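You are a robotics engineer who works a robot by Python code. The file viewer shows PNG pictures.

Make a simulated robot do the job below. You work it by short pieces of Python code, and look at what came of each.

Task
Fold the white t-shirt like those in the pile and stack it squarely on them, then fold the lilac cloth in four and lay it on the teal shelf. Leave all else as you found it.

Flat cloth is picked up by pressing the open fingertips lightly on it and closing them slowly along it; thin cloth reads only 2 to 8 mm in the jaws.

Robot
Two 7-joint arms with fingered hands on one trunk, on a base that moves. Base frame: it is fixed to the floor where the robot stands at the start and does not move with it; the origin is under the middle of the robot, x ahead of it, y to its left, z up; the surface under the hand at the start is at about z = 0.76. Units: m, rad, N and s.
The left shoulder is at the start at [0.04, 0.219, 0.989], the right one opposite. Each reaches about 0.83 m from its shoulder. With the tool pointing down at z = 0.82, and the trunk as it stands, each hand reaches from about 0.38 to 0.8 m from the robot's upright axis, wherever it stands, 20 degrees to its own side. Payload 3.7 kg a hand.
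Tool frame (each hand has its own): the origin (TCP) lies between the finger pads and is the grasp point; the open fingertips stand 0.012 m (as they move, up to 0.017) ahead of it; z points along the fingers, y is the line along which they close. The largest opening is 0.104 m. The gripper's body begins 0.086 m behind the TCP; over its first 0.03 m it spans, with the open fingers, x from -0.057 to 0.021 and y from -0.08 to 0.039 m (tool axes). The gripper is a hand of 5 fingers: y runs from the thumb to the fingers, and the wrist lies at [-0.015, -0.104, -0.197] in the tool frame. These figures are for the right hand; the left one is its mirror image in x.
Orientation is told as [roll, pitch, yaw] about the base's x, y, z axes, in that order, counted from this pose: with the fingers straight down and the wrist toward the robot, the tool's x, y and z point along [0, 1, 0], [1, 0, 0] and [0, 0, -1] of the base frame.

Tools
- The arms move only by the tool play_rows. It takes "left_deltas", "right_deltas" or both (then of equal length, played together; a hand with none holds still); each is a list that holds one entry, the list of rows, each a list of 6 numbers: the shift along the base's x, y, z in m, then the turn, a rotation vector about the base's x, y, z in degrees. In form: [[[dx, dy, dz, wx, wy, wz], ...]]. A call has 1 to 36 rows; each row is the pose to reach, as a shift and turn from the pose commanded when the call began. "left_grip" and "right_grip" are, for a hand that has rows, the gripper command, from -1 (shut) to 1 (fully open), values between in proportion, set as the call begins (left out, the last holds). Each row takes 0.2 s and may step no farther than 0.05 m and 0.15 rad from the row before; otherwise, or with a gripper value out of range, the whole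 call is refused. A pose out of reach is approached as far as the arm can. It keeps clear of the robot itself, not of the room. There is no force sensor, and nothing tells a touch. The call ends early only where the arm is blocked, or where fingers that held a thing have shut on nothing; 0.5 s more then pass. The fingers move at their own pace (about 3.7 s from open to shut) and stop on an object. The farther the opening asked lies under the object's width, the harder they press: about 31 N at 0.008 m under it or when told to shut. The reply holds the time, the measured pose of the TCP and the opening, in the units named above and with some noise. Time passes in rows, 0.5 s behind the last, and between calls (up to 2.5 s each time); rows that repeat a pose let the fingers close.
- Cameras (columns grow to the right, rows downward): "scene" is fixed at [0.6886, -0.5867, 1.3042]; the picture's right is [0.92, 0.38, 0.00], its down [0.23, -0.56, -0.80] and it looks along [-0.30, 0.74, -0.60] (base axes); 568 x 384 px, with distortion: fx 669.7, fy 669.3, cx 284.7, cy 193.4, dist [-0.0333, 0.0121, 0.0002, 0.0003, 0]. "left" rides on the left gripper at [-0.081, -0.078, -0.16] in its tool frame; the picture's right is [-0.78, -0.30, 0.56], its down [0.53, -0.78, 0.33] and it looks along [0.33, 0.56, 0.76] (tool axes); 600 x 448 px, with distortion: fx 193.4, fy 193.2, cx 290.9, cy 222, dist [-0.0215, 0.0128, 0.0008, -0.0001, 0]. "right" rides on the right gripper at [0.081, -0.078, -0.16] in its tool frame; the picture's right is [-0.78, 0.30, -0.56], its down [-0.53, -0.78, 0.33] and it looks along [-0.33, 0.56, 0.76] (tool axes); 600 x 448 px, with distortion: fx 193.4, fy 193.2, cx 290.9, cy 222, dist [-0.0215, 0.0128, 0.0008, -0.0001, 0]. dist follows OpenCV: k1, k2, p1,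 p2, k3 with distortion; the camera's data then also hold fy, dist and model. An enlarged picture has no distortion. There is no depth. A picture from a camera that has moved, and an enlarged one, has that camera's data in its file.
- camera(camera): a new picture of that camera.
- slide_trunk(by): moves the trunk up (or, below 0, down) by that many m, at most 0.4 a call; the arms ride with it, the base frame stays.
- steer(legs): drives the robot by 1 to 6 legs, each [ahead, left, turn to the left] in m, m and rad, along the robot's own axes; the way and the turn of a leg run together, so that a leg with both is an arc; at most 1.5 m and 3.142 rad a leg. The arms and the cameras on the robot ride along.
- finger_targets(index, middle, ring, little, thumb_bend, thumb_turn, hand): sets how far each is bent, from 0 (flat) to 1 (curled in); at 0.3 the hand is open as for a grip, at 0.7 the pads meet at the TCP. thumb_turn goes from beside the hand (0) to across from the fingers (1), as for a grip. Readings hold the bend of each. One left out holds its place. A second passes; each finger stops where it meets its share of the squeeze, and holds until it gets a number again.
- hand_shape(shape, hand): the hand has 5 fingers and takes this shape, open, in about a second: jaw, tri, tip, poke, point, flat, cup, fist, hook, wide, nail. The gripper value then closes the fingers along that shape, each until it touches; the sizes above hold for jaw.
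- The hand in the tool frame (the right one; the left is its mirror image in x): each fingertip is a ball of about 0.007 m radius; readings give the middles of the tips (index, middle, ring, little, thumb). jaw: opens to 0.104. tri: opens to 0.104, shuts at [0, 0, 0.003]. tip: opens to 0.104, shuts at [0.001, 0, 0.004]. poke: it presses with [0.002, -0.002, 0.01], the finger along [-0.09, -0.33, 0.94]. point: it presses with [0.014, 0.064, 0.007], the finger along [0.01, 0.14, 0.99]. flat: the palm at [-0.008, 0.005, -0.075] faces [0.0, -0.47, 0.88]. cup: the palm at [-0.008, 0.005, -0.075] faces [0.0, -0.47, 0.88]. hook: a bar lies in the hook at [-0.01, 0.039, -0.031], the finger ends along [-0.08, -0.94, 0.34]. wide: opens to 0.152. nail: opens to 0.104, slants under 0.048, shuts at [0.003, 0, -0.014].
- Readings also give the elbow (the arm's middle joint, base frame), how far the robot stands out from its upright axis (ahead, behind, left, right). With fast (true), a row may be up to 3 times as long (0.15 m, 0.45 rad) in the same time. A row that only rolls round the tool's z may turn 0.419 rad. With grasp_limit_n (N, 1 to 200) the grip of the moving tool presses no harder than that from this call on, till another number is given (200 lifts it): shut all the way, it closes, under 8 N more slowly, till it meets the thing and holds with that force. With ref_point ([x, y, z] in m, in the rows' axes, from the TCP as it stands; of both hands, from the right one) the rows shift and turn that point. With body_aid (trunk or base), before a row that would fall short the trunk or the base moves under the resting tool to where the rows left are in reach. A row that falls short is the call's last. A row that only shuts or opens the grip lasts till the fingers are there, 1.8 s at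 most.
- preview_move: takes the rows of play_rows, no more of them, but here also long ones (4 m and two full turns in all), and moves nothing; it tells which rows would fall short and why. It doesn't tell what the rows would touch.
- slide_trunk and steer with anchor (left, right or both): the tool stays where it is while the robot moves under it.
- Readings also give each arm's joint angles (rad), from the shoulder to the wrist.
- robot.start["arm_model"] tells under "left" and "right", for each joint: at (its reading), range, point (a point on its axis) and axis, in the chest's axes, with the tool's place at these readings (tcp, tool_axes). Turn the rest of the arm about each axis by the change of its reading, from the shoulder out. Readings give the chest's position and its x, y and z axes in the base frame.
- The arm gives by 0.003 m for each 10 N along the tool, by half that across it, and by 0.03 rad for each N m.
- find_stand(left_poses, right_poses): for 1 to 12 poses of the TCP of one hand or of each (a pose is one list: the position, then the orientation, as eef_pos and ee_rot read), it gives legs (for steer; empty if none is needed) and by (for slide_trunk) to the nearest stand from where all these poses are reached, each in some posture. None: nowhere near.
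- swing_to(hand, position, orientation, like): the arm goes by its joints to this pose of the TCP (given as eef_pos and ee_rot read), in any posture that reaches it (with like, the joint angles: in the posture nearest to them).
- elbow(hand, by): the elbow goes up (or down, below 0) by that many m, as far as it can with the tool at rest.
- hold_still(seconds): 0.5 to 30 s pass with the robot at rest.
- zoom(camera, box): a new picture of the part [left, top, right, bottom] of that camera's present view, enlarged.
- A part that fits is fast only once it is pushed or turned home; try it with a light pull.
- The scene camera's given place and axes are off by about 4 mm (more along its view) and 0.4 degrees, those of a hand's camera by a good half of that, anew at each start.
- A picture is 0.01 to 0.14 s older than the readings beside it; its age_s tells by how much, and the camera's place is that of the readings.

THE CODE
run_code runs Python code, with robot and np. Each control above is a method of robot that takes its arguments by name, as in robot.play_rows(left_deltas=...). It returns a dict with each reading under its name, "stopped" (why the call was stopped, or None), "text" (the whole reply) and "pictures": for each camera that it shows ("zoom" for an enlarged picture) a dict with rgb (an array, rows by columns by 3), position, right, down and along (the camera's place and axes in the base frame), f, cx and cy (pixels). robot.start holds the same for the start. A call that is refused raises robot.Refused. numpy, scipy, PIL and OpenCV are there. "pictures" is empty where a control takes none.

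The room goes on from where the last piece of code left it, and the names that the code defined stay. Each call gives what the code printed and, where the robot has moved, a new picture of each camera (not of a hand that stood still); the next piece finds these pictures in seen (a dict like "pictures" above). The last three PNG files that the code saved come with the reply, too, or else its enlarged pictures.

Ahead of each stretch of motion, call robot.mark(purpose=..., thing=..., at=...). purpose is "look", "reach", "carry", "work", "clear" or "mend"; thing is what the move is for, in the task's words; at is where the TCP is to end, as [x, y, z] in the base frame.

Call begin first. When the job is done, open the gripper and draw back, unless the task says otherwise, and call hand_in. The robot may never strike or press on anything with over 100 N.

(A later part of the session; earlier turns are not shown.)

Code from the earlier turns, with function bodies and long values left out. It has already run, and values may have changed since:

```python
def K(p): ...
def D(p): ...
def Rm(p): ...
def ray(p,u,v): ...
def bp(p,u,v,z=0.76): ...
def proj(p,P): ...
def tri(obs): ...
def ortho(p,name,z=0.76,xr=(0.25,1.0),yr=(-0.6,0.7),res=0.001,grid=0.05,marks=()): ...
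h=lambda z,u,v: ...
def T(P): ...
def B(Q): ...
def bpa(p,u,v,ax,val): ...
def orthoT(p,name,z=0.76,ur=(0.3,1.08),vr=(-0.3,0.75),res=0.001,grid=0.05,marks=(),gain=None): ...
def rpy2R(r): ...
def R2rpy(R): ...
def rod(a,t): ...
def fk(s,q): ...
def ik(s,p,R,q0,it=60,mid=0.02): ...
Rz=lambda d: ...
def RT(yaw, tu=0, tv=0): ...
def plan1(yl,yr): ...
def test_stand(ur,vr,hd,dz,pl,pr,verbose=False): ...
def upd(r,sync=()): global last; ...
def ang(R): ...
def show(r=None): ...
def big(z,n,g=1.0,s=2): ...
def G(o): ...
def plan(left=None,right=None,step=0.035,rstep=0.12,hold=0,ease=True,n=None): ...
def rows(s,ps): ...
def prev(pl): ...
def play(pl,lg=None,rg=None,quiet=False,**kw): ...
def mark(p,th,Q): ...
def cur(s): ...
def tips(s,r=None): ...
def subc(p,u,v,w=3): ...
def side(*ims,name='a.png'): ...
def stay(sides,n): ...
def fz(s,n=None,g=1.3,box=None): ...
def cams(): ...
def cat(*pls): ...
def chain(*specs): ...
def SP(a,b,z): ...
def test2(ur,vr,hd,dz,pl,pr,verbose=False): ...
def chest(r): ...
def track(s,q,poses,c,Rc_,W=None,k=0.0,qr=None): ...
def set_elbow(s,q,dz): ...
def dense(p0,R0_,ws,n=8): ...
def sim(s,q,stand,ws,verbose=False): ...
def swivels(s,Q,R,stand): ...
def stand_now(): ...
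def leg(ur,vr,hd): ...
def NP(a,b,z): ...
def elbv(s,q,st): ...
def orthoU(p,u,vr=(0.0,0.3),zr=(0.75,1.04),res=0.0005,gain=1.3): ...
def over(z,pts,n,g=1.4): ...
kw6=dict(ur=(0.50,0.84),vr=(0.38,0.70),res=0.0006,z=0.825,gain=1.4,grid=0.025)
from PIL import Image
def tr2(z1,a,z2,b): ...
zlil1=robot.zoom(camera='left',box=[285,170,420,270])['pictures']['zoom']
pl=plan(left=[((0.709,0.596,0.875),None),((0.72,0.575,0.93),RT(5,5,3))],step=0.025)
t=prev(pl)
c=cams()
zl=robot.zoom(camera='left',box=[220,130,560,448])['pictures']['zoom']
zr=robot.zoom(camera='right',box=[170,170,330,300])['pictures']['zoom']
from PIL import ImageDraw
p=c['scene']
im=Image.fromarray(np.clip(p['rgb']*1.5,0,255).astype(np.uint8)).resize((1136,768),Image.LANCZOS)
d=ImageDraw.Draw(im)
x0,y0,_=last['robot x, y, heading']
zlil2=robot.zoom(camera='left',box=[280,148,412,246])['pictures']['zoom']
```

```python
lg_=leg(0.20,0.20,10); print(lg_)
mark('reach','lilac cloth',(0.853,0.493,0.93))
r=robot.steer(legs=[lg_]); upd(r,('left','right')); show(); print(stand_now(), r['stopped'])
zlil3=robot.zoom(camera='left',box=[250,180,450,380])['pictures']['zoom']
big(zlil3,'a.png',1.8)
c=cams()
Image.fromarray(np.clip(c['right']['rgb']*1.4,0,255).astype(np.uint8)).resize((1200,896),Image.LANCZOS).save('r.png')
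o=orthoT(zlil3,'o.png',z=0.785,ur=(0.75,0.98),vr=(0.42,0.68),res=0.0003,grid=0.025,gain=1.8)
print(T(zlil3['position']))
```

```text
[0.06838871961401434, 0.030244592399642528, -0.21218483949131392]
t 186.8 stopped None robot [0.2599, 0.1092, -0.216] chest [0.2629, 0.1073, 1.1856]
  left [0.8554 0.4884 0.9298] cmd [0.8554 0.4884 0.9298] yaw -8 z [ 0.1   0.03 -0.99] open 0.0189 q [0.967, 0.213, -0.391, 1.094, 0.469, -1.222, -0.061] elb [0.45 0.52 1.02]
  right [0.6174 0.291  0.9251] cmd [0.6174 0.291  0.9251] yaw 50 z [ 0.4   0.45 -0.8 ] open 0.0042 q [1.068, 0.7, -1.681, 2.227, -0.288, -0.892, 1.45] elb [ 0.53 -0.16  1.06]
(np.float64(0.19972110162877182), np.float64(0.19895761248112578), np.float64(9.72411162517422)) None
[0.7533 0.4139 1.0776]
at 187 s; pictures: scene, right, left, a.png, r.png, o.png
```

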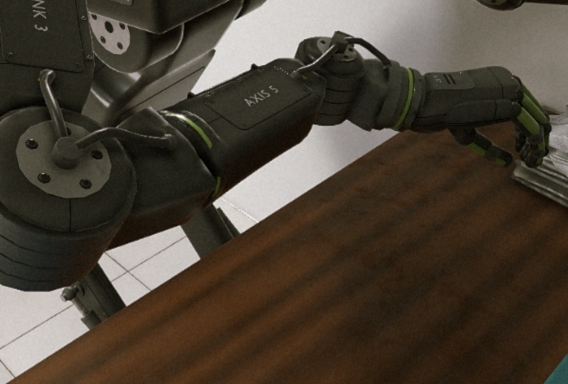

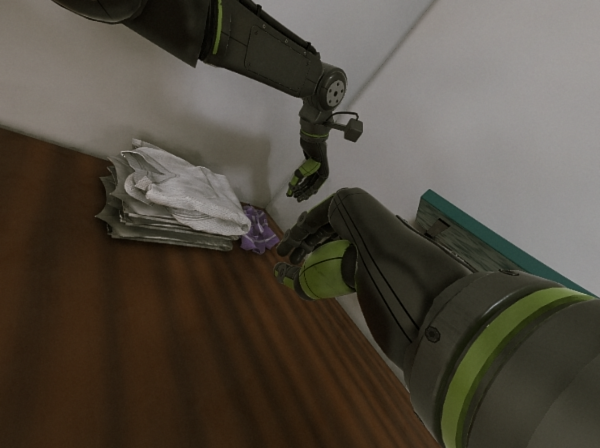

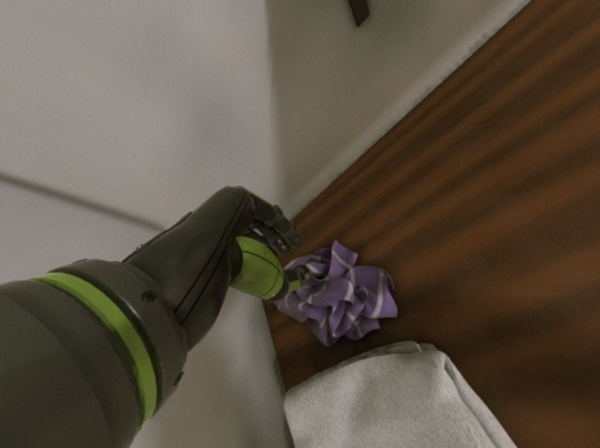

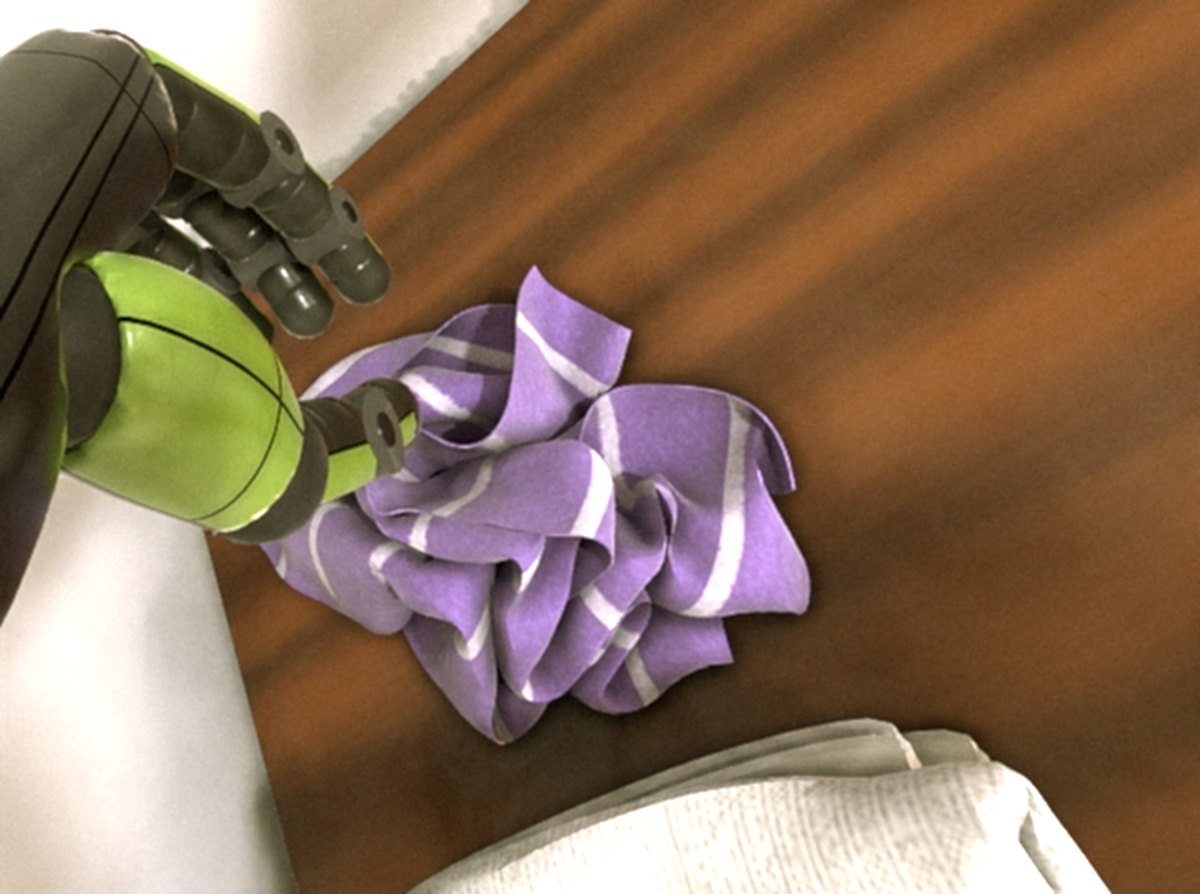

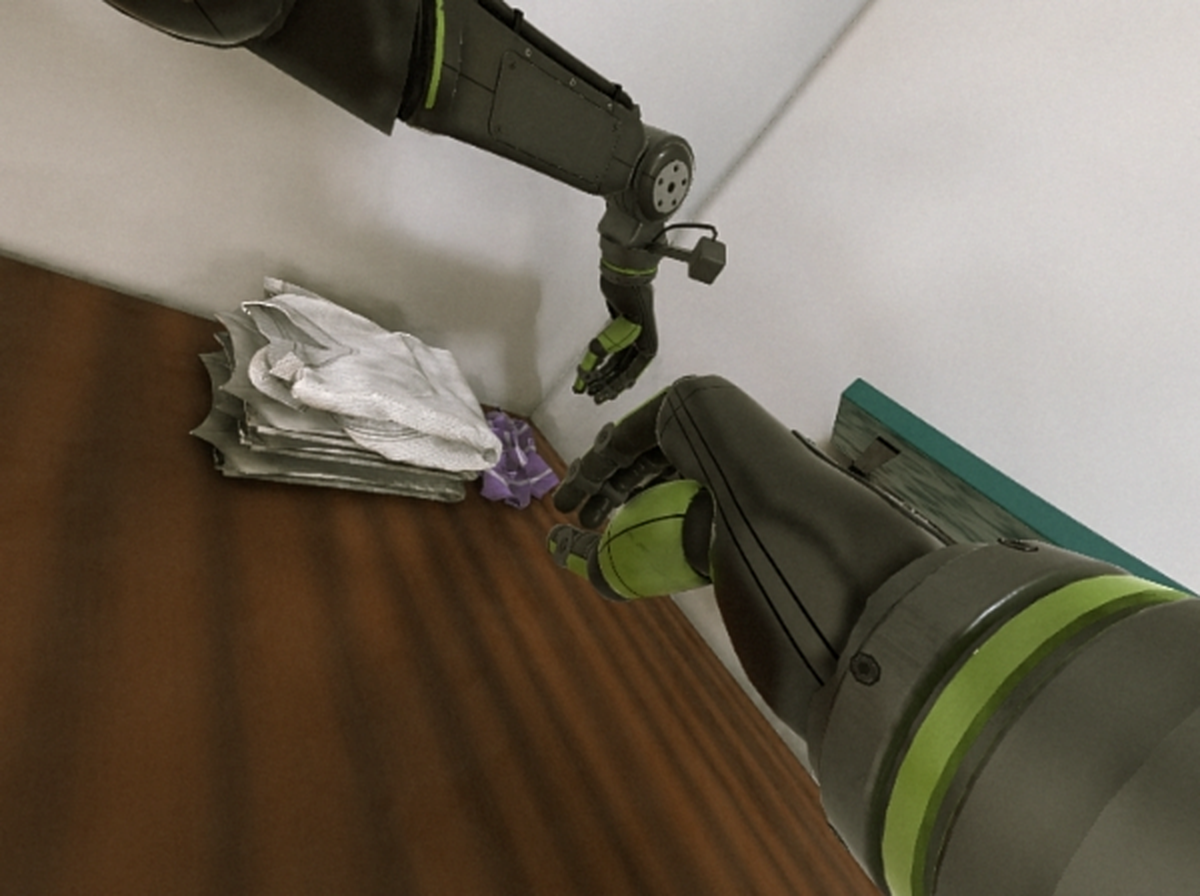

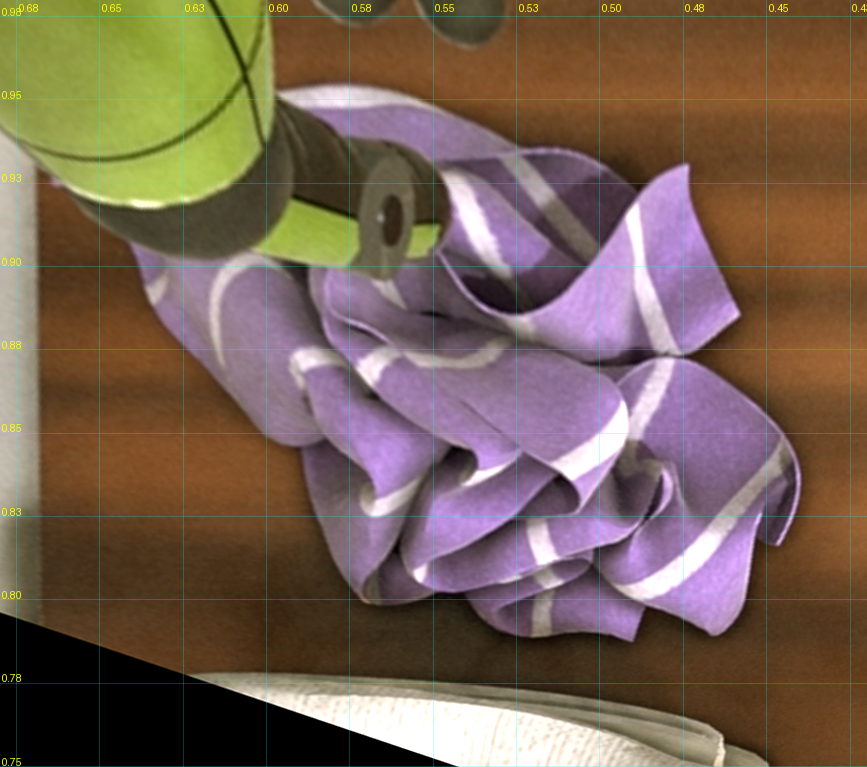

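```python
zlil4=robot.zoom(camera='left',box=[285,232,405,350])['pictures']['zoom']
big(zlil4,'a.png',1.7)
zlr=robot.zoom(camera='right',box=[205,190,305,265])['pictures']['zoom']
big(zlr,'b.png',2.0)
for n,a,b in [('a',(718,97),(535,266)),('a2',(875,222),(631,330)),('d',(1122,440),(795,490)),('d2',(1085,640),(803,612)),('b',(943,675),(733,662)),('top',(770,345),(592,452)),('peak',(873,407),(660,483)),('loop',(580,735),(527,697))]:
    P,e=tr2(zlil2,a,zlil3,b); print(n, np.round(T(P),3), np.round(e[0],4))
```

```text
a [0.934 0.475 0.779] 0.0002
a2 [0.898 0.462 0.758] 0.0002
d [0.821 0.45  0.761] 0.0003
d2 [0.794 0.472 0.752] 0.0006
b [0.789 0.494 0.773] 0.0008
top [0.855 0.491 0.796] 0.0002
peak [0.84  0.481 0.783] 0.0009
loop [0.807 0.555 0.785] 0.0
at 187 s; pictures: a.png, b.png
```

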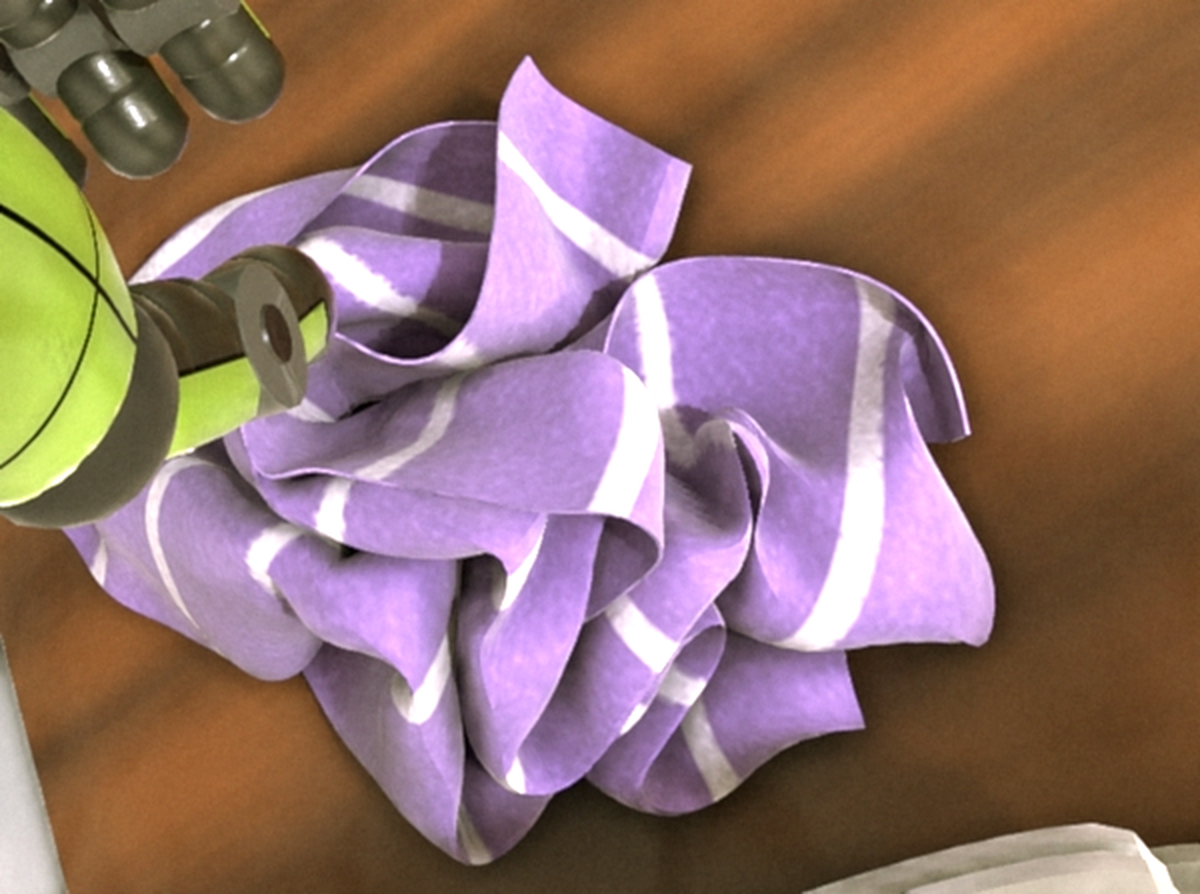

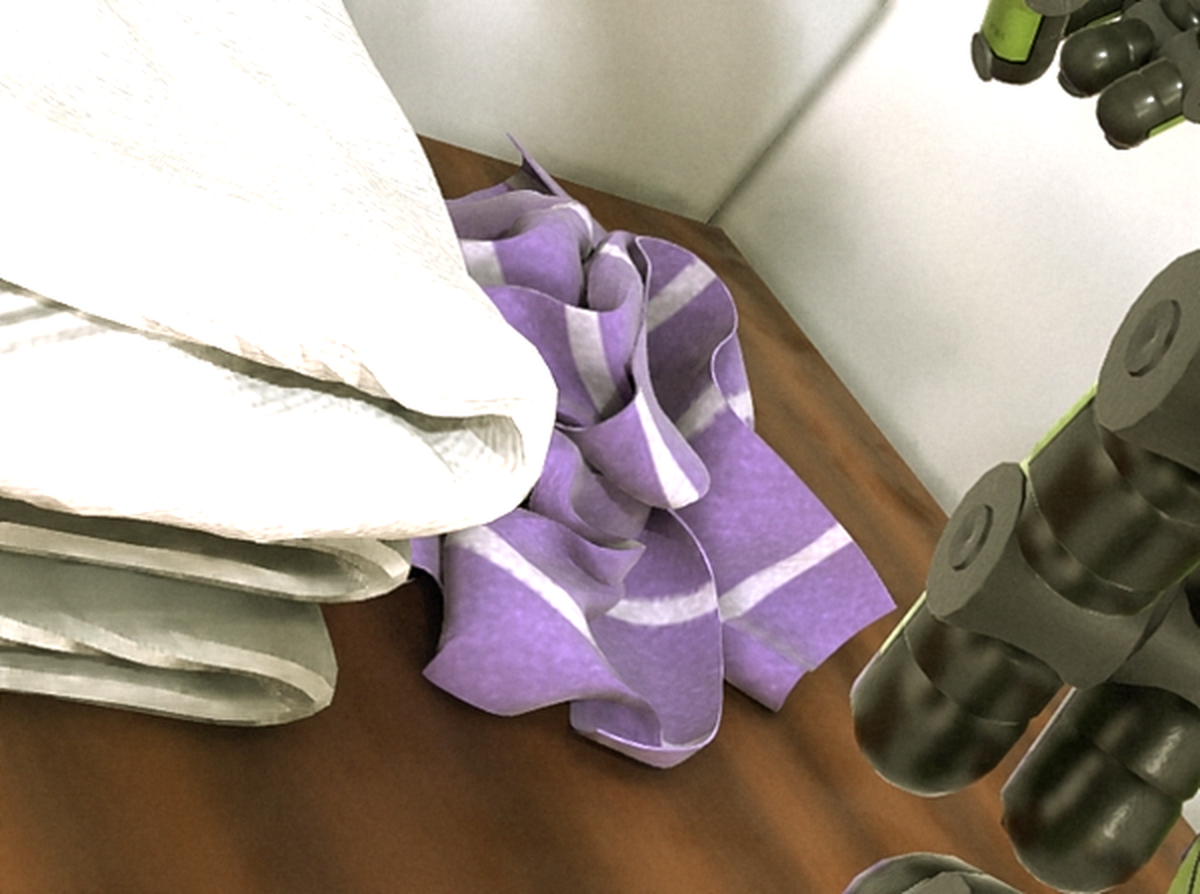

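```python
FL={}
for n,a,b in [('a',(528,57),(895,608)),('s1top',(498,145),(843,530)),('s1bot',(640,268),(722,608)),('a2',(690,165),(778,710)),('s2top',(455,355),(718,400)),('d',(970,433),(572,725)),('d2',(985,640),(425,673))]:
    P,e=tr2(zlil4,a,zlr,b); FL[n]=T(P); print(n, np.round(T(P),3), np.round(e[0],4))
for uv in [(495,122),(430,127),(365,165),(490,245)]:
    print(uv,[np.round(T(bp(*h(zlil4,*uv),z)),3) for z in (0.765,0.78)])
q=last['left_joint angles']
for yaw,tu in [(0,15),(10,20),(20,20),(10,25)]:
    print(yaw,tu,sim('left',q,(0.2,0.199,9.7,1.185),[((0.90,0.475,0.85),RT(yaw,tu,0)),((0.92,0.472,0.775),RT(yaw,tu,0))],verbose=True)[1])
```

```text
a [0.931 0.473 0.785] 0.0007
s1top [0.911 0.488 0.795] 0.0003
s1bot [0.88  0.481 0.773] 0.0006
a2 [0.898 0.462 0.759] 0.0006
s2top [0.873 0.515 0.807] 0.0005
d [0.82  0.451 0.761] 0.0026
d2 [0.793 0.471 0.756] 0.001
(495, 122) [array([0.934, 0.494, 0.765]), array([0.925, 0.49 , 0.78 ])]
(430, 127) [array([0.944, 0.509, 0.765]), array([0.935, 0.504, 0.78 ])]
(365, 165) [array([0.947, 0.529, 0.765]), array([0.938, 0.524, 0.78 ])]
(490, 245) [array([0.908, 0.511, 0.765]), array([0.901, 0.506, 0.78 ])]
   [ 0.91  0.1  -0.38  0.8   0.33 -0.75  0.04] [0.45 0.49 1.01] [0.75 0.49 1.01] 0.0
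   [-1.15  2.57  2.57  0.03  2.86 -2.01 -3.  ] [0.41 0.62 1.31] [0.61 0.82 1.4 ] 0.83
0 15 l: err 0.830 mg 0.00(j1) elb vmax 0.62 zmin 1.01
   [ 0.83  0.08 -0.35  0.91  0.08 -0.71  0.35] [0.44 0.48 0.98] [0.73 0.47 1.  ] 0.0
   [ 1.03 -0.04 -0.36  0.22  0.04 -0.26  0.37] [0.48 0.45 1.04] [0.75 0.47 0.92] 0.002
10 20 l: err 0.002 mg 0.19(j4) elb vmax 0.52 zmin 0.98
   [ 0.83  0.04 -0.34  0.9  -0.11 -0.77  0.61] [0.44 0.47 0.98] [0.74 0.45 1.  ] 0.0
   [ 1.13 -0.11 -0.34  0.03 -0.49 -0.22  1.02] [0.5  0.43 1.07] [0.76 0.45 0.94] 0.022
20 20 l: err 0.022 mg 0.00(j4) elb vmax 0.52 zmin 0.98
   [ 0.76  0.08 -0.32  0.96  0.03 -0.63  0.36] [0.43 0.48 0.97] [0.72 0.47 0.98] 0.0
   [ 0.94 -0.03 -0.28  0.33 -0.12 -0.2   0.45] [0.47 0.45 1.02] [0.74 0.47 0.91] 0.0
10 25 l: err 0.000 mg 0.30(j4) elb vmax 0.52 zmin 0.97
at 187 s; pictures: none, as the robot has not moved
```

```python
print(last["left joints allow a turn about the tool's z of"])
for ch in (1.11,1.07):
  for yaw,tu,tv in [(45,18,-15),(45,22,-20),(35,20,-20),(50,20,-25),(40,15,-25)]:
    R=RT(yaw,tu,tv)
    qq,msg=sim('left',q,(0.2,0.199,9.7,ch),[((0.8554,0.4884,0.93-1.185+ch),RT(-7,5,2)),((0.90,0.48,0.84),R),((0.914,0.479,0.785),R)])
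    y=T(B((0,0,0))+R[:,1])-T(B((0,0,0)))
    print(ch,yaw,tu,tv,msg,np.round(qq,2),np.round(y,2), round(y@np.array([0.24,0.74,-0.62]),2))
```

```text
Traceback (most recent call last):
  File "code111", line 1, in <module>
    print(last["left joints allow a turn about the tool's z of"])
          ~~~~^^^^^^^^^^^^^^^^^^^^^^^^^^^^^^^^^^^^^^^^^^^^^^^^^^
KeyError: "left joints allow a turn about the tool's z of"
at 187 s; pictures: none, as the robot has not moved
```

```python
for ch in (1.11,1.07):
  for yaw,tu,tv in [(45,18,-15),(45,22,-20),(35,20,-20),(50,20,-25),(40,15,-25)]:
    R=RT(yaw,tu,tv)
    qq,msg=sim('left',q,(0.2,0.199,9.7,ch),[((0.8554,0.4884,0.93-1.185+ch),RT(-7,5,2)),((0.90,0.48,0.84),R),((0.914,0.479,0.785),R)])
    y=T(R[:,1])-T(np.zeros(3))
    print(ch,yaw,tu,tv,msg,np.round(qq,2),np.round(y,2), round(y@np.array([0.24,0.74,-0.62]),2))
print([j['range'] for j in robot.start['arm_model']['left']['joints']] if 'joints' in robot.start['arm_model']['left'] else robot.start['arm_model']['left'].keys())
```

```text
1.11 45 18 -15 l: err 0.000 mg 0.39(j2) elb vmax 0.53 zmin 0.94 [ 1.01 -0.02 -0.26  0.64 -0.08 -0.9   1.01] [0.7  0.71 0.04] 0.67
1.11 45 22 -20 l: err 0.000 mg 0.40(j2) elb vmax 0.53 zmin 0.93 [ 0.94  0.   -0.19  0.73 -0.02 -0.85  0.98] [0.7  0.71 0.02] 0.68
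1.11 35 20 -20 l: err 0.000 mg 0.43(j2) elb vmax 0.53 zmin 0.93 [ 0.94  0.03 -0.2   0.73  0.12 -0.8   0.74] [0.8  0.59 0.08] 0.58
1.11 50 20 -25 l: err 0.000 mg 0.40(j2) elb vmax 0.53 zmin 0.95 [ 1.01  0.   -0.17  0.62  0.05 -0.89  1.01] [ 0.66  0.74 -0.1 ] 0.77
1.11 40 15 -25 l: err 0.000 mg 0.42(j2) elb vmax 0.53 zmin 0.95 [ 1.06  0.02 -0.18  0.53  0.2  -0.85  0.76] [ 0.78  0.63 -0.08] 0.7
1.07 45 18 -15 l: err 0.000 mg 0.40(j2) elb vmax 0.53 zmin 0.91 [ 1.02 -0.   -0.26  0.75 -0.05 -1.02  0.99] [0.7  0.71 0.04] 0.67
1.07 45 22 -20 l: err 0.000 mg 0.41(j2) elb vmax 0.53 zmin 0.90 [ 0.96  0.01 -0.2   0.83  0.   -0.97  0.97] [0.7  0.71 0.02] 0.68
1.07 35 20 -20 l: err 0.000 mg 0.44(j2) elb vmax 0.53 zmin 0.90 [ 0.96  0.04 -0.2   0.83  0.13 -0.92  0.75] [0.8  0.59 0.08] 0.58
1.07 50 20 -25 l: err 0.000 mg 0.41(j2) elb vmax 0.53 zmin 0.91 [ 1.02  0.01 -0.17  0.73  0.06 -1.02  1.01] [ 0.66  0.74 -0.1 ] 0.77
1.07 40 15 -25 l: err 0.000 mg 0.44(j2) elb vmax 0.53 zmin 0.91 [ 1.07  0.04 -0.19  0.65  0.2  -0.98  0.78] [ 0.78  0.63 -0.08] 0.7
dict_keys(['at', 'range', 'point', 'axis', 'slides', 'tcp', 'tool_axes'])
at 187 s; pictures: none, as the robot has not moved
```

```python
mark('reach','lilac cloth',(0.912,0.481,0.822))
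r=robot.slide_trunk(by=-0.07); upd(r,('left','right')); show()
Ra=RT(48,19,-20)
pl=plan(left=[((0.912,0.481,0.822),Ra)],rstep=0.13)
t=prev(pl); print(t[:50])
if 'every row' in t: r=play(pl,lg=G(0.032))
print(tips('left'))
zl=robot.zoom(camera='left',box=[250,190,410,320])['pictures']['zoom']
zr=robot.zoom(camera='right',box=[220,170,320,250])['pictures']['zoom']
big(zl,'a.png',1.7); big(zr,'b.png',1.8)
```

```text
t 188.2 stopped None robot [0.2599, 0.1092, -0.216] chest [0.2616, 0.1075, 1.1147]
  left [0.8555 0.488  0.8604] cmd [0.8555 0.488  0.8604] yaw -8 z [ 0.1   0.03 -0.99] open 0.0189 q [0.972, 0.211, -0.393, 1.087, 0.471, -1.22, -0.061] elb [0.46 0.52 0.96]
  right [0.6174 0.2902 0.8551] cmd [0.6174 0.2902 0.8551] yaw 50 z [ 0.4   0.45 -0.8 ] open 0.0042 q [1.073, 0.702, -1.682, 2.227, -0.286, -0.892, 1.452] elb [ 0.53 -0.16  0.99]
PREVIEW 10 rows: every row is in reach
left fingertips at the last pose, as now bent (base frame): [[1.043, 0.104, 0.82], [1.036, 0.118, 0.813], [1.03, 0.133, 0.808], [1.023, 0.15, 0.811], [1.011, 0.095, 0.819]]
every row is in reach
left fingertips at the last 
t 191.3 stopped None robot [0.2599, 0.1092, -0.216] chest [0.2617, 0.1072, 1.1147]
  left [0.911  0.4818 0.8209] cmd [0.912 0.481 0.822] yaw 48 z [ 0.32 -0.34 -0.88] open 0.0325 q [0.99, 0.009, -0.195, 0.784, -0.007, -1.025, 1.0] elb [0.47 0.47 0.96]
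  right [0.6177 0.2908 0.8544] cmd [0.6174 0.2902 0.8551] yaw 50 z [ 0.4   0.45 -0.8 ] open 0.0042 q [1.072, 0.7, -1.682, 2.224, -0.286, -0.89, 1.452] elb [ 0.53 -0.16  0.99]
[[0.9321 0.4939 0.8195]
 [0.92   0.5047 0.8127]
 [0.9081 0.5157 0.807 ]
 [0.8955 0.5294 0.8106]
 [0.8952 0.463  0.8188]]
at 191 s; pictures: scene, right, left, a.png, b.png
```

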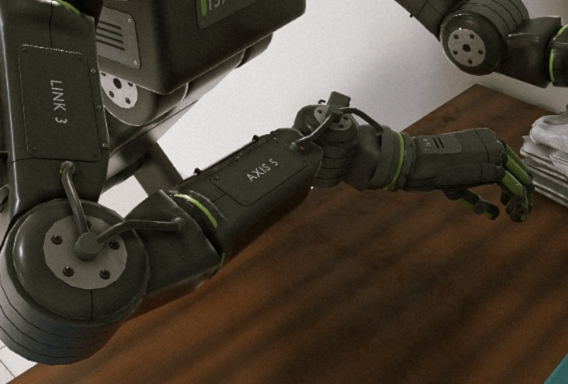

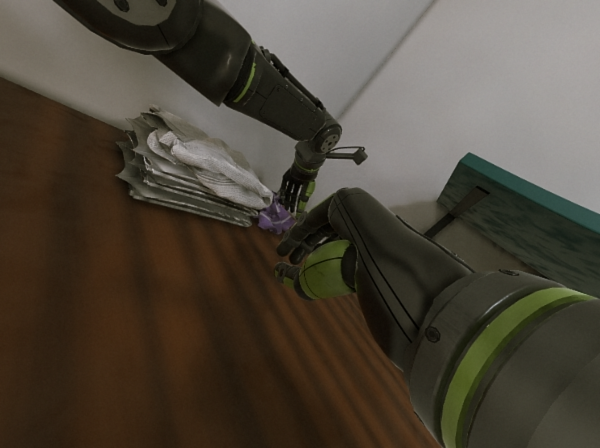

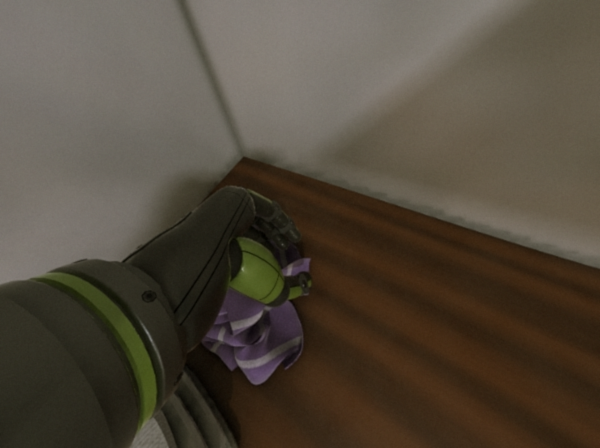

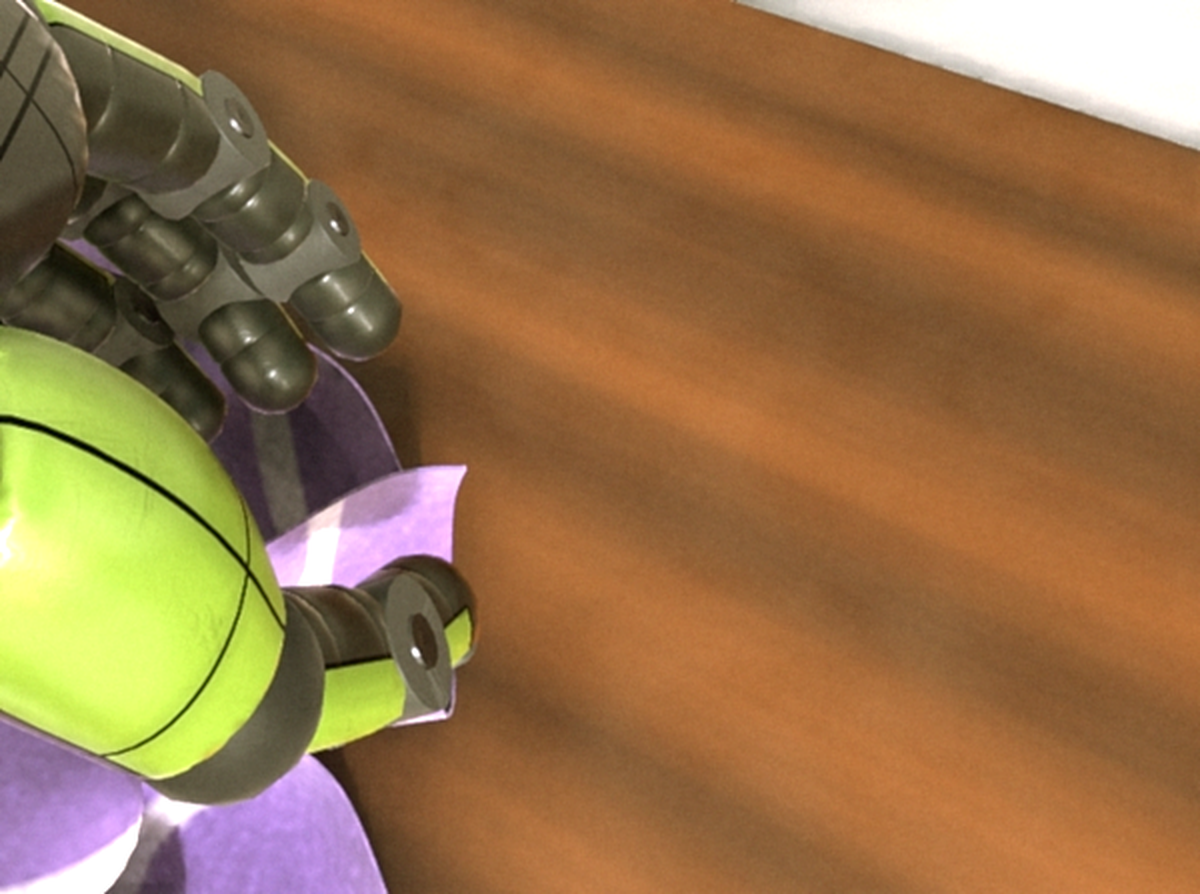

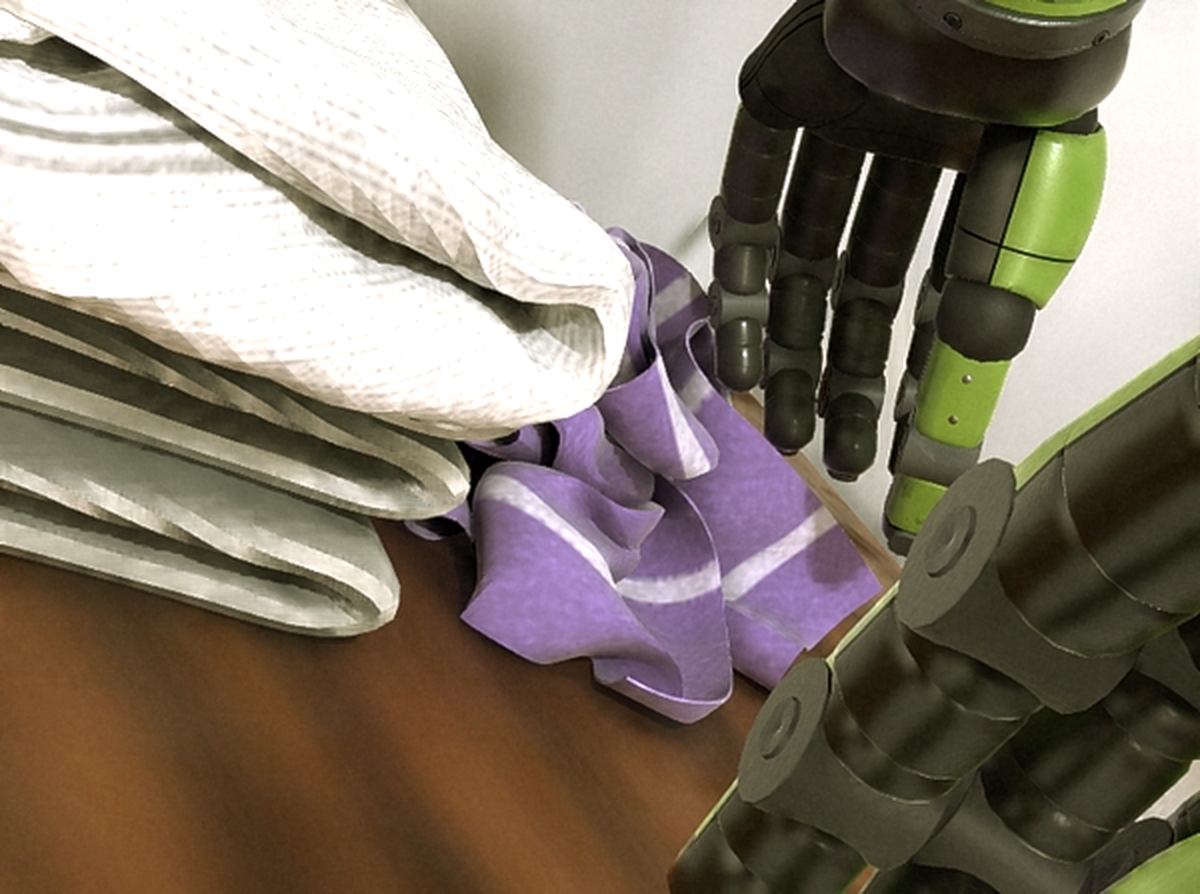

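```python
for n,a,b in [('a',(466,466),(882,585)),('s1top',(325,508),(830,512))]:
    P,e=tr2(zl,a,zr,b); print(n, np.round(T(P),4), np.round(e[0],4))
    P,e=tri([h(zl,*a),h(zlil4,*{'a':(528,57),'s1top':(498,145)}[n])]); print(n, np.round(T(P),4), np.round(e[0],4))
tp=tips('left')
for i in range(5):
    print(np.round(2*np.array(proj(zl,B(tp[i]))).ravel()[:2]), np.round(2*np.array(proj(zr,B(tp[i]))).ravel()[:2]))
```

```text
a [0.9282 0.4737 0.7903] 0.0001
a [0.9295 0.4742 0.786 ] 0.0005
s1top [0.9091 0.4888 0.7983] 0.0003
s1top [0.9083 0.4876 0.8006] 0.0007
[355. 320.] [915. 453.]
[263. 374.] [851. 437.]
[174. 420.] [788. 416.]
[ 56. 441.] [740. 362.]
[419. 630.] [914. 510.]
at 191 s; pictures: none, as the robot has not moved
```

```python
mark('reach','lilac cloth',(0.9095,0.479,0.787))
pl=plan(left=[((0.9115,0.481,0.7875),None)],step=0.012)
r=play(pl,quiet=True)
r=play(plan(left=[((0.9095,0.4785,0.7875),None)],n=8),lg=-1)
zl=robot.zoom(camera='left',box=[250,190,410,320])['pictures']['zoom']
zr=robot.zoom(camera='right',box=[220,170,320,250])['pictures']['zoom']
big(zl,'a.png',1.7); big(zr,'b.png',1.8)
```

```text
t 196.1 stopped None robot [0.2599, 0.1092, -0.216] chest [0.2617, 0.1072, 1.1147]
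  left [0.9093 0.4792 0.7865] cmd [0.9095 0.4785 0.7875] yaw 47 z [ 0.32 -0.34 -0.88] open 0.0 q [0.965, 0.0, -0.197, 0.716, -0.023, -0.932, 1.014] elb [0.47 0.46 0.95]
  right [0.6176 0.2909 0.8544] cmd [0.6174 0.2902 0.8551] yaw 50 z [ 0.4   0.45 -0.8 ] open 0.0042 q [1.072, 0.7, -1.682, 2.224, -0.286, -0.89, 1.452] elb [ 0.53 -0.16  0.99]
at 196 s; pictures: scene, left, a.png, b.png
```

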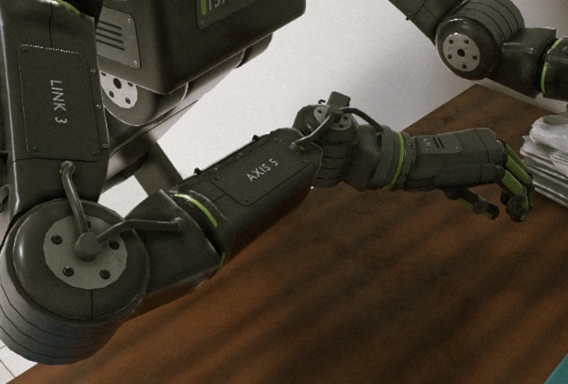

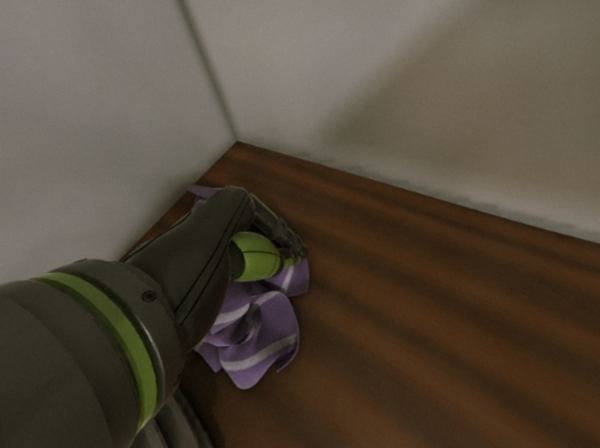

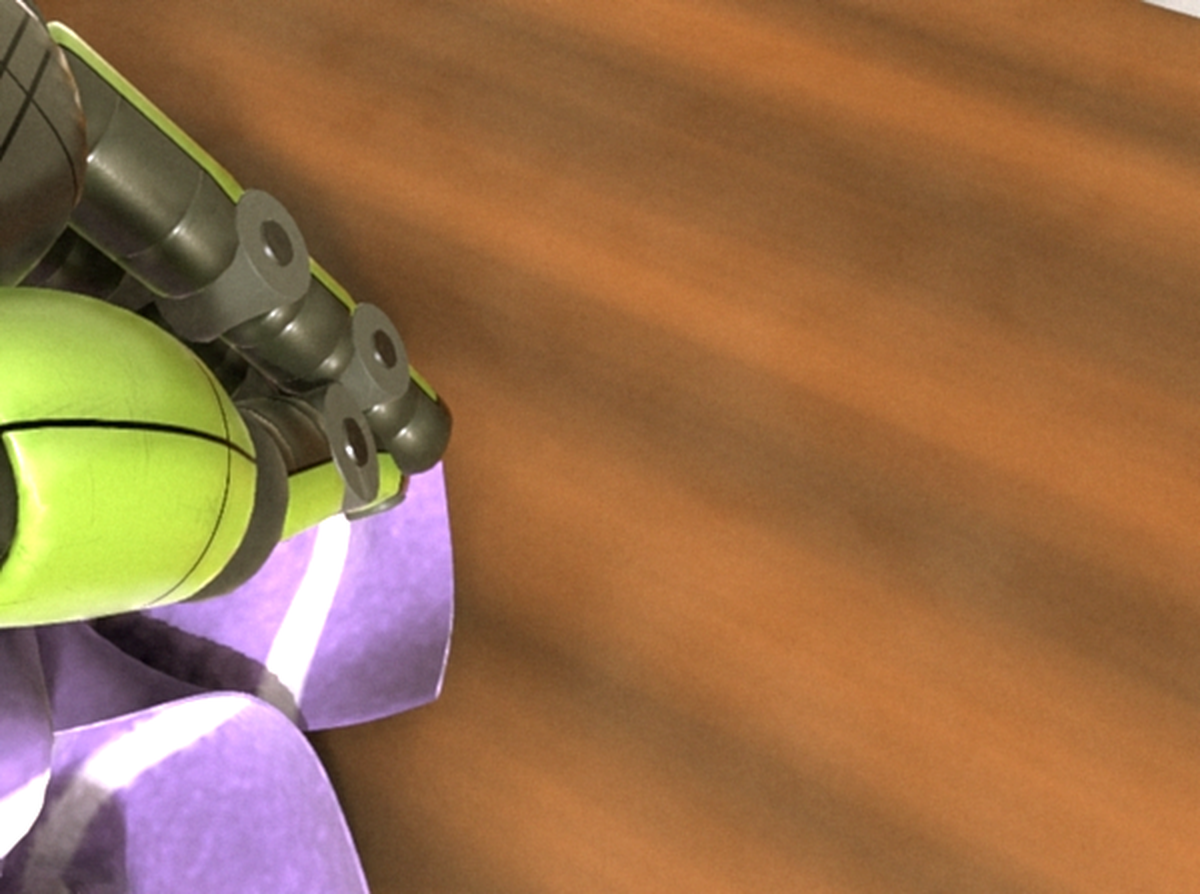

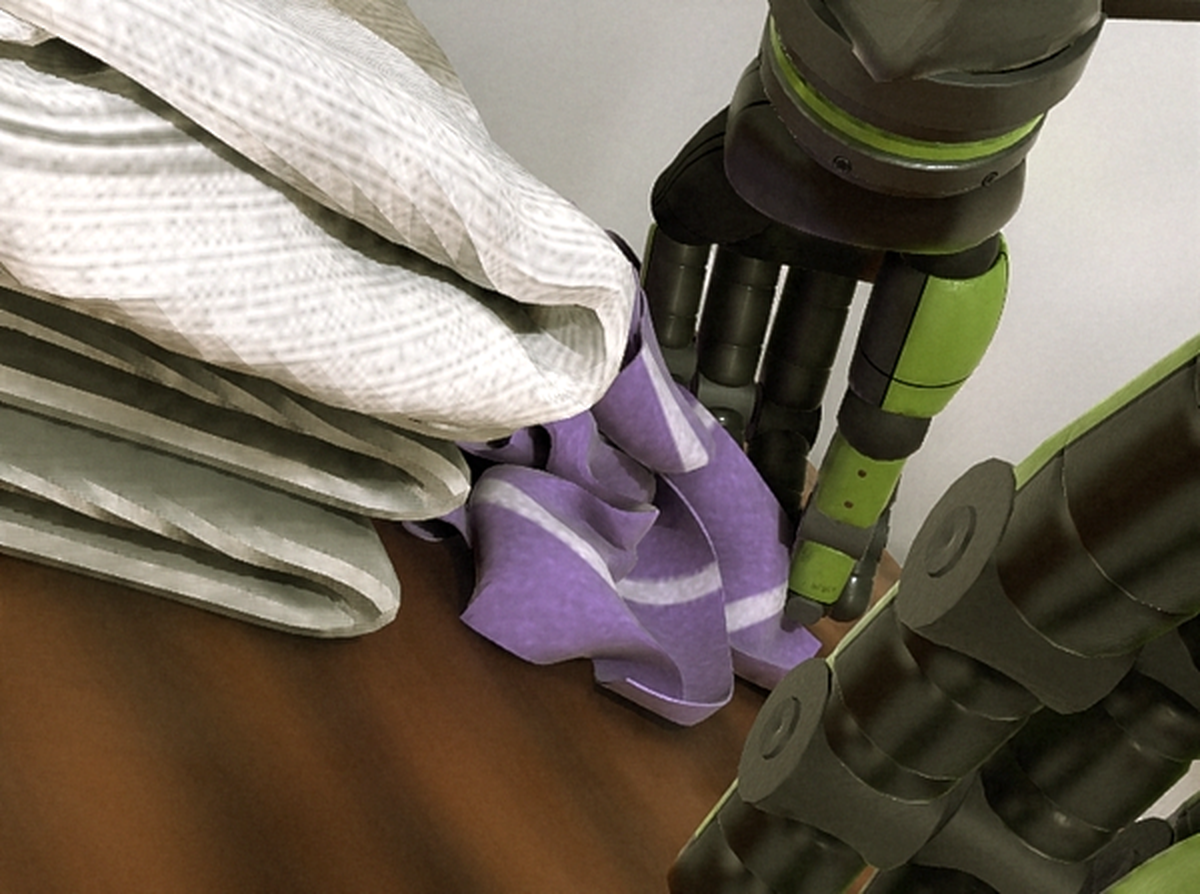

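```python
mark('carry','lilac cloth',(0.905,0.479,0.825))
r=play(plan(left=[((0.905,0.479,0.825),None)],step=0.012))
zl=robot.zoom(camera='left',box=[250,190,410,320])['pictures']['zoom']
zr=robot.zoom(camera='right',box=[220,170,320,250])['pictures']['zoom']
big(zl,'a.png',1.7); big(zr,'b.png',1.8)
```

```text
t 197.4 stopped None robot [0.2599, 0.1092, -0.216] chest [0.2616, 0.1072, 1.1147]
  left [0.9043 0.4797 0.8239] cmd [0.905 0.479 0.825] yaw 48 z [ 0.32 -0.34 -0.89] open 0.0 q [0.96, 0.01, -0.188, 0.855, -0.012, -1.065, 0.997] elb [0.47 0.47 0.95]
  right [0.6175 0.2909 0.8544] cmd [0.6174 0.2902 0.8551] yaw 50 z [ 0.4   0.45 -0.8 ] open 0.0042 q [1.072, 0.7, -1.682, 2.224, -0.286, -0.89, 1.452] elb [ 0.53 -0.16  0.99]
at 197 s; pictures: scene, left, a.png, b.png
```

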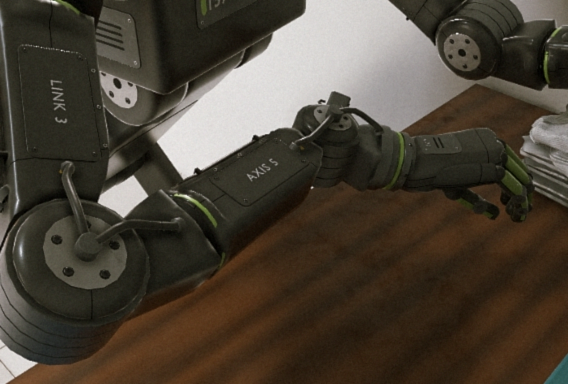

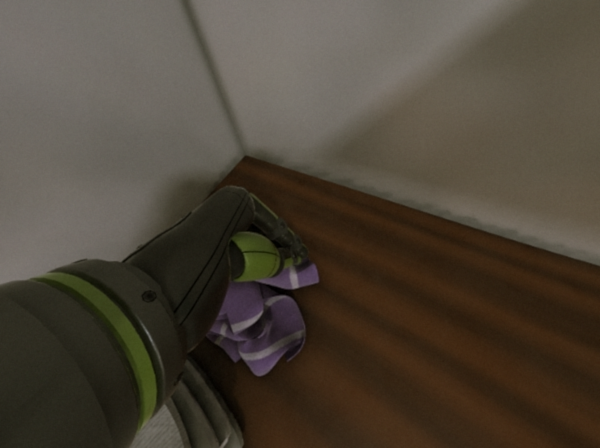

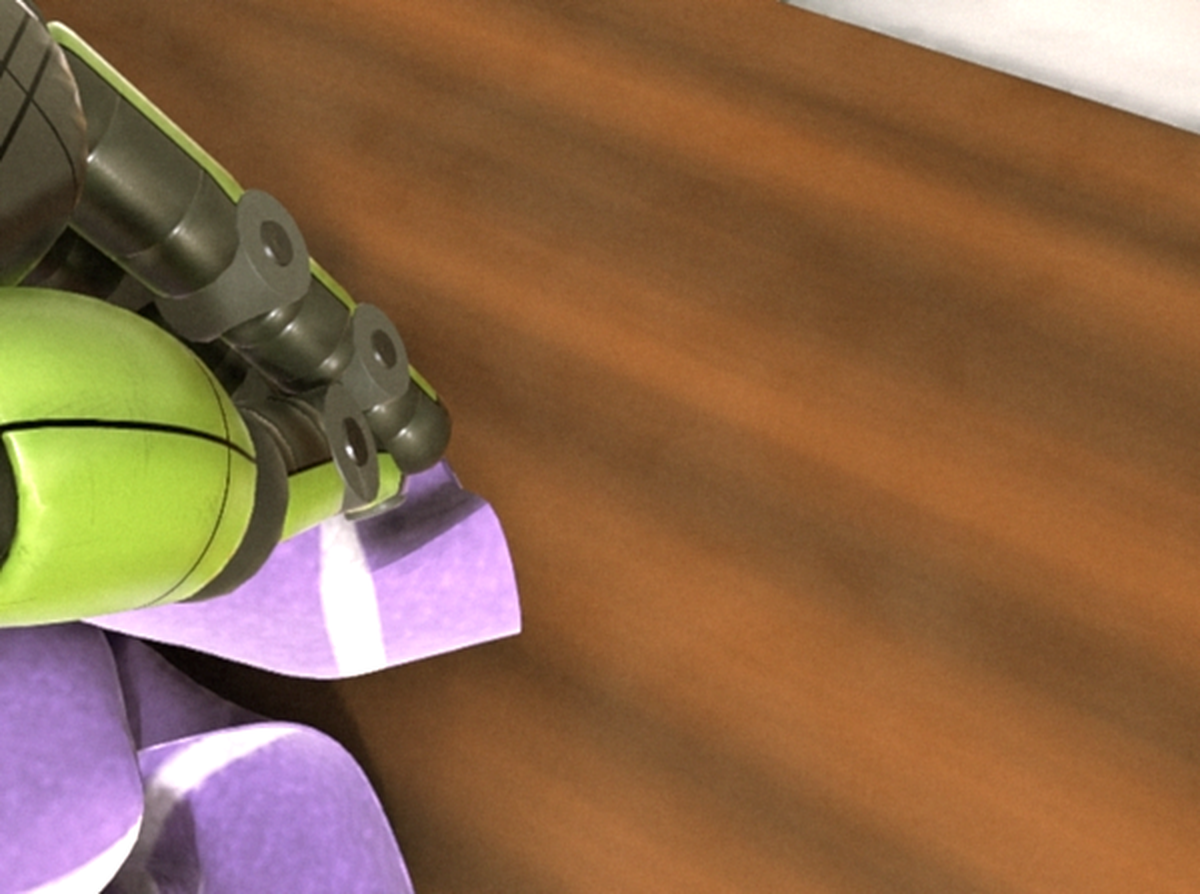

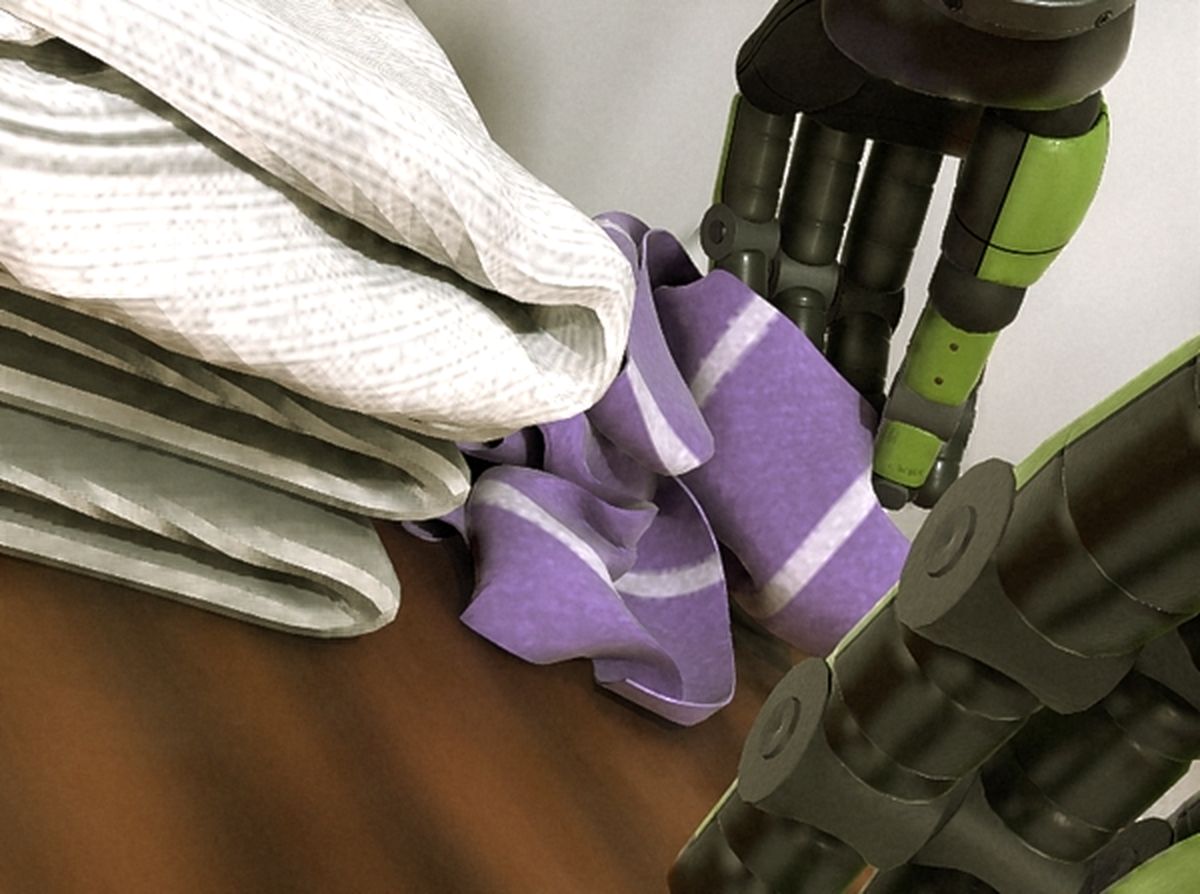

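```python
mark('carry','lilac cloth',(0.875,0.47,1.03))
pl=plan(left=[((0.89,0.485,0.92),RT(35,24,-15)),((0.875,0.47,1.03),RT(20,30,-8))],right=[((0.61,0.26,0.88),RT(50,30,28)),((0.60,0.23,0.91),RT(45,35,28))],step=0.022)
t=prev(pl); print(t[:50])
if 'every row' in t: r=play(pl)
zl=fz('left','a.png',g=1.6); zr=robot.zoom(camera='right',box=[170,100,400,300])['pictures']['zoom']
big(zr,'b.png',1.8)
```

```text
PREVIEW 11 rows: every row is in reach
left fingertips at the last pose, as now bent (base frame): [[0.99, 0.099, 1.029], [0.992, 0.117, 1.022], [0.99, 0.134, 1.021], [0.988, 0.152, 1.028], [0.989, 0.108, 1.027]]
right fingertips at the last pose, as now bent (base frame): [[0.649, -0.003, 0.913], [0.655, -0.018, 0.914], [0.659, -0.035, 0.919], [0.658, -0.05, 0.93], [0.638, -0.014, 0.901]]
every row is in reach
left fingertips at the last 
t 200.0 stopped None robot [0.2599, 0.1092, -0.216] chest [0.2612, 0.1073, 1.1146]
  left [0.8742 0.4705 1.0295] cmd [0.875 0.47  1.03 ] yaw 24 z [ 0.5  -0.13 -0.86] open 0.0 q [1.045, 0.283, -0.478, 1.438, 0.253, -1.222, 0.744] elb [0.46 0.55 0.98]
  right [0.5998 0.2304 0.9095] cmd [0.6  0.23 0.91] yaw 47 z [ 0.55  0.44 -0.71] open 0.0042 q [1.009, 0.894, -1.642, 2.477, -0.464, -1.031, 1.442] elb [ 0.49 -0.21  1.  ]
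at 200 s; pictures: scene, right, left, b.png
```

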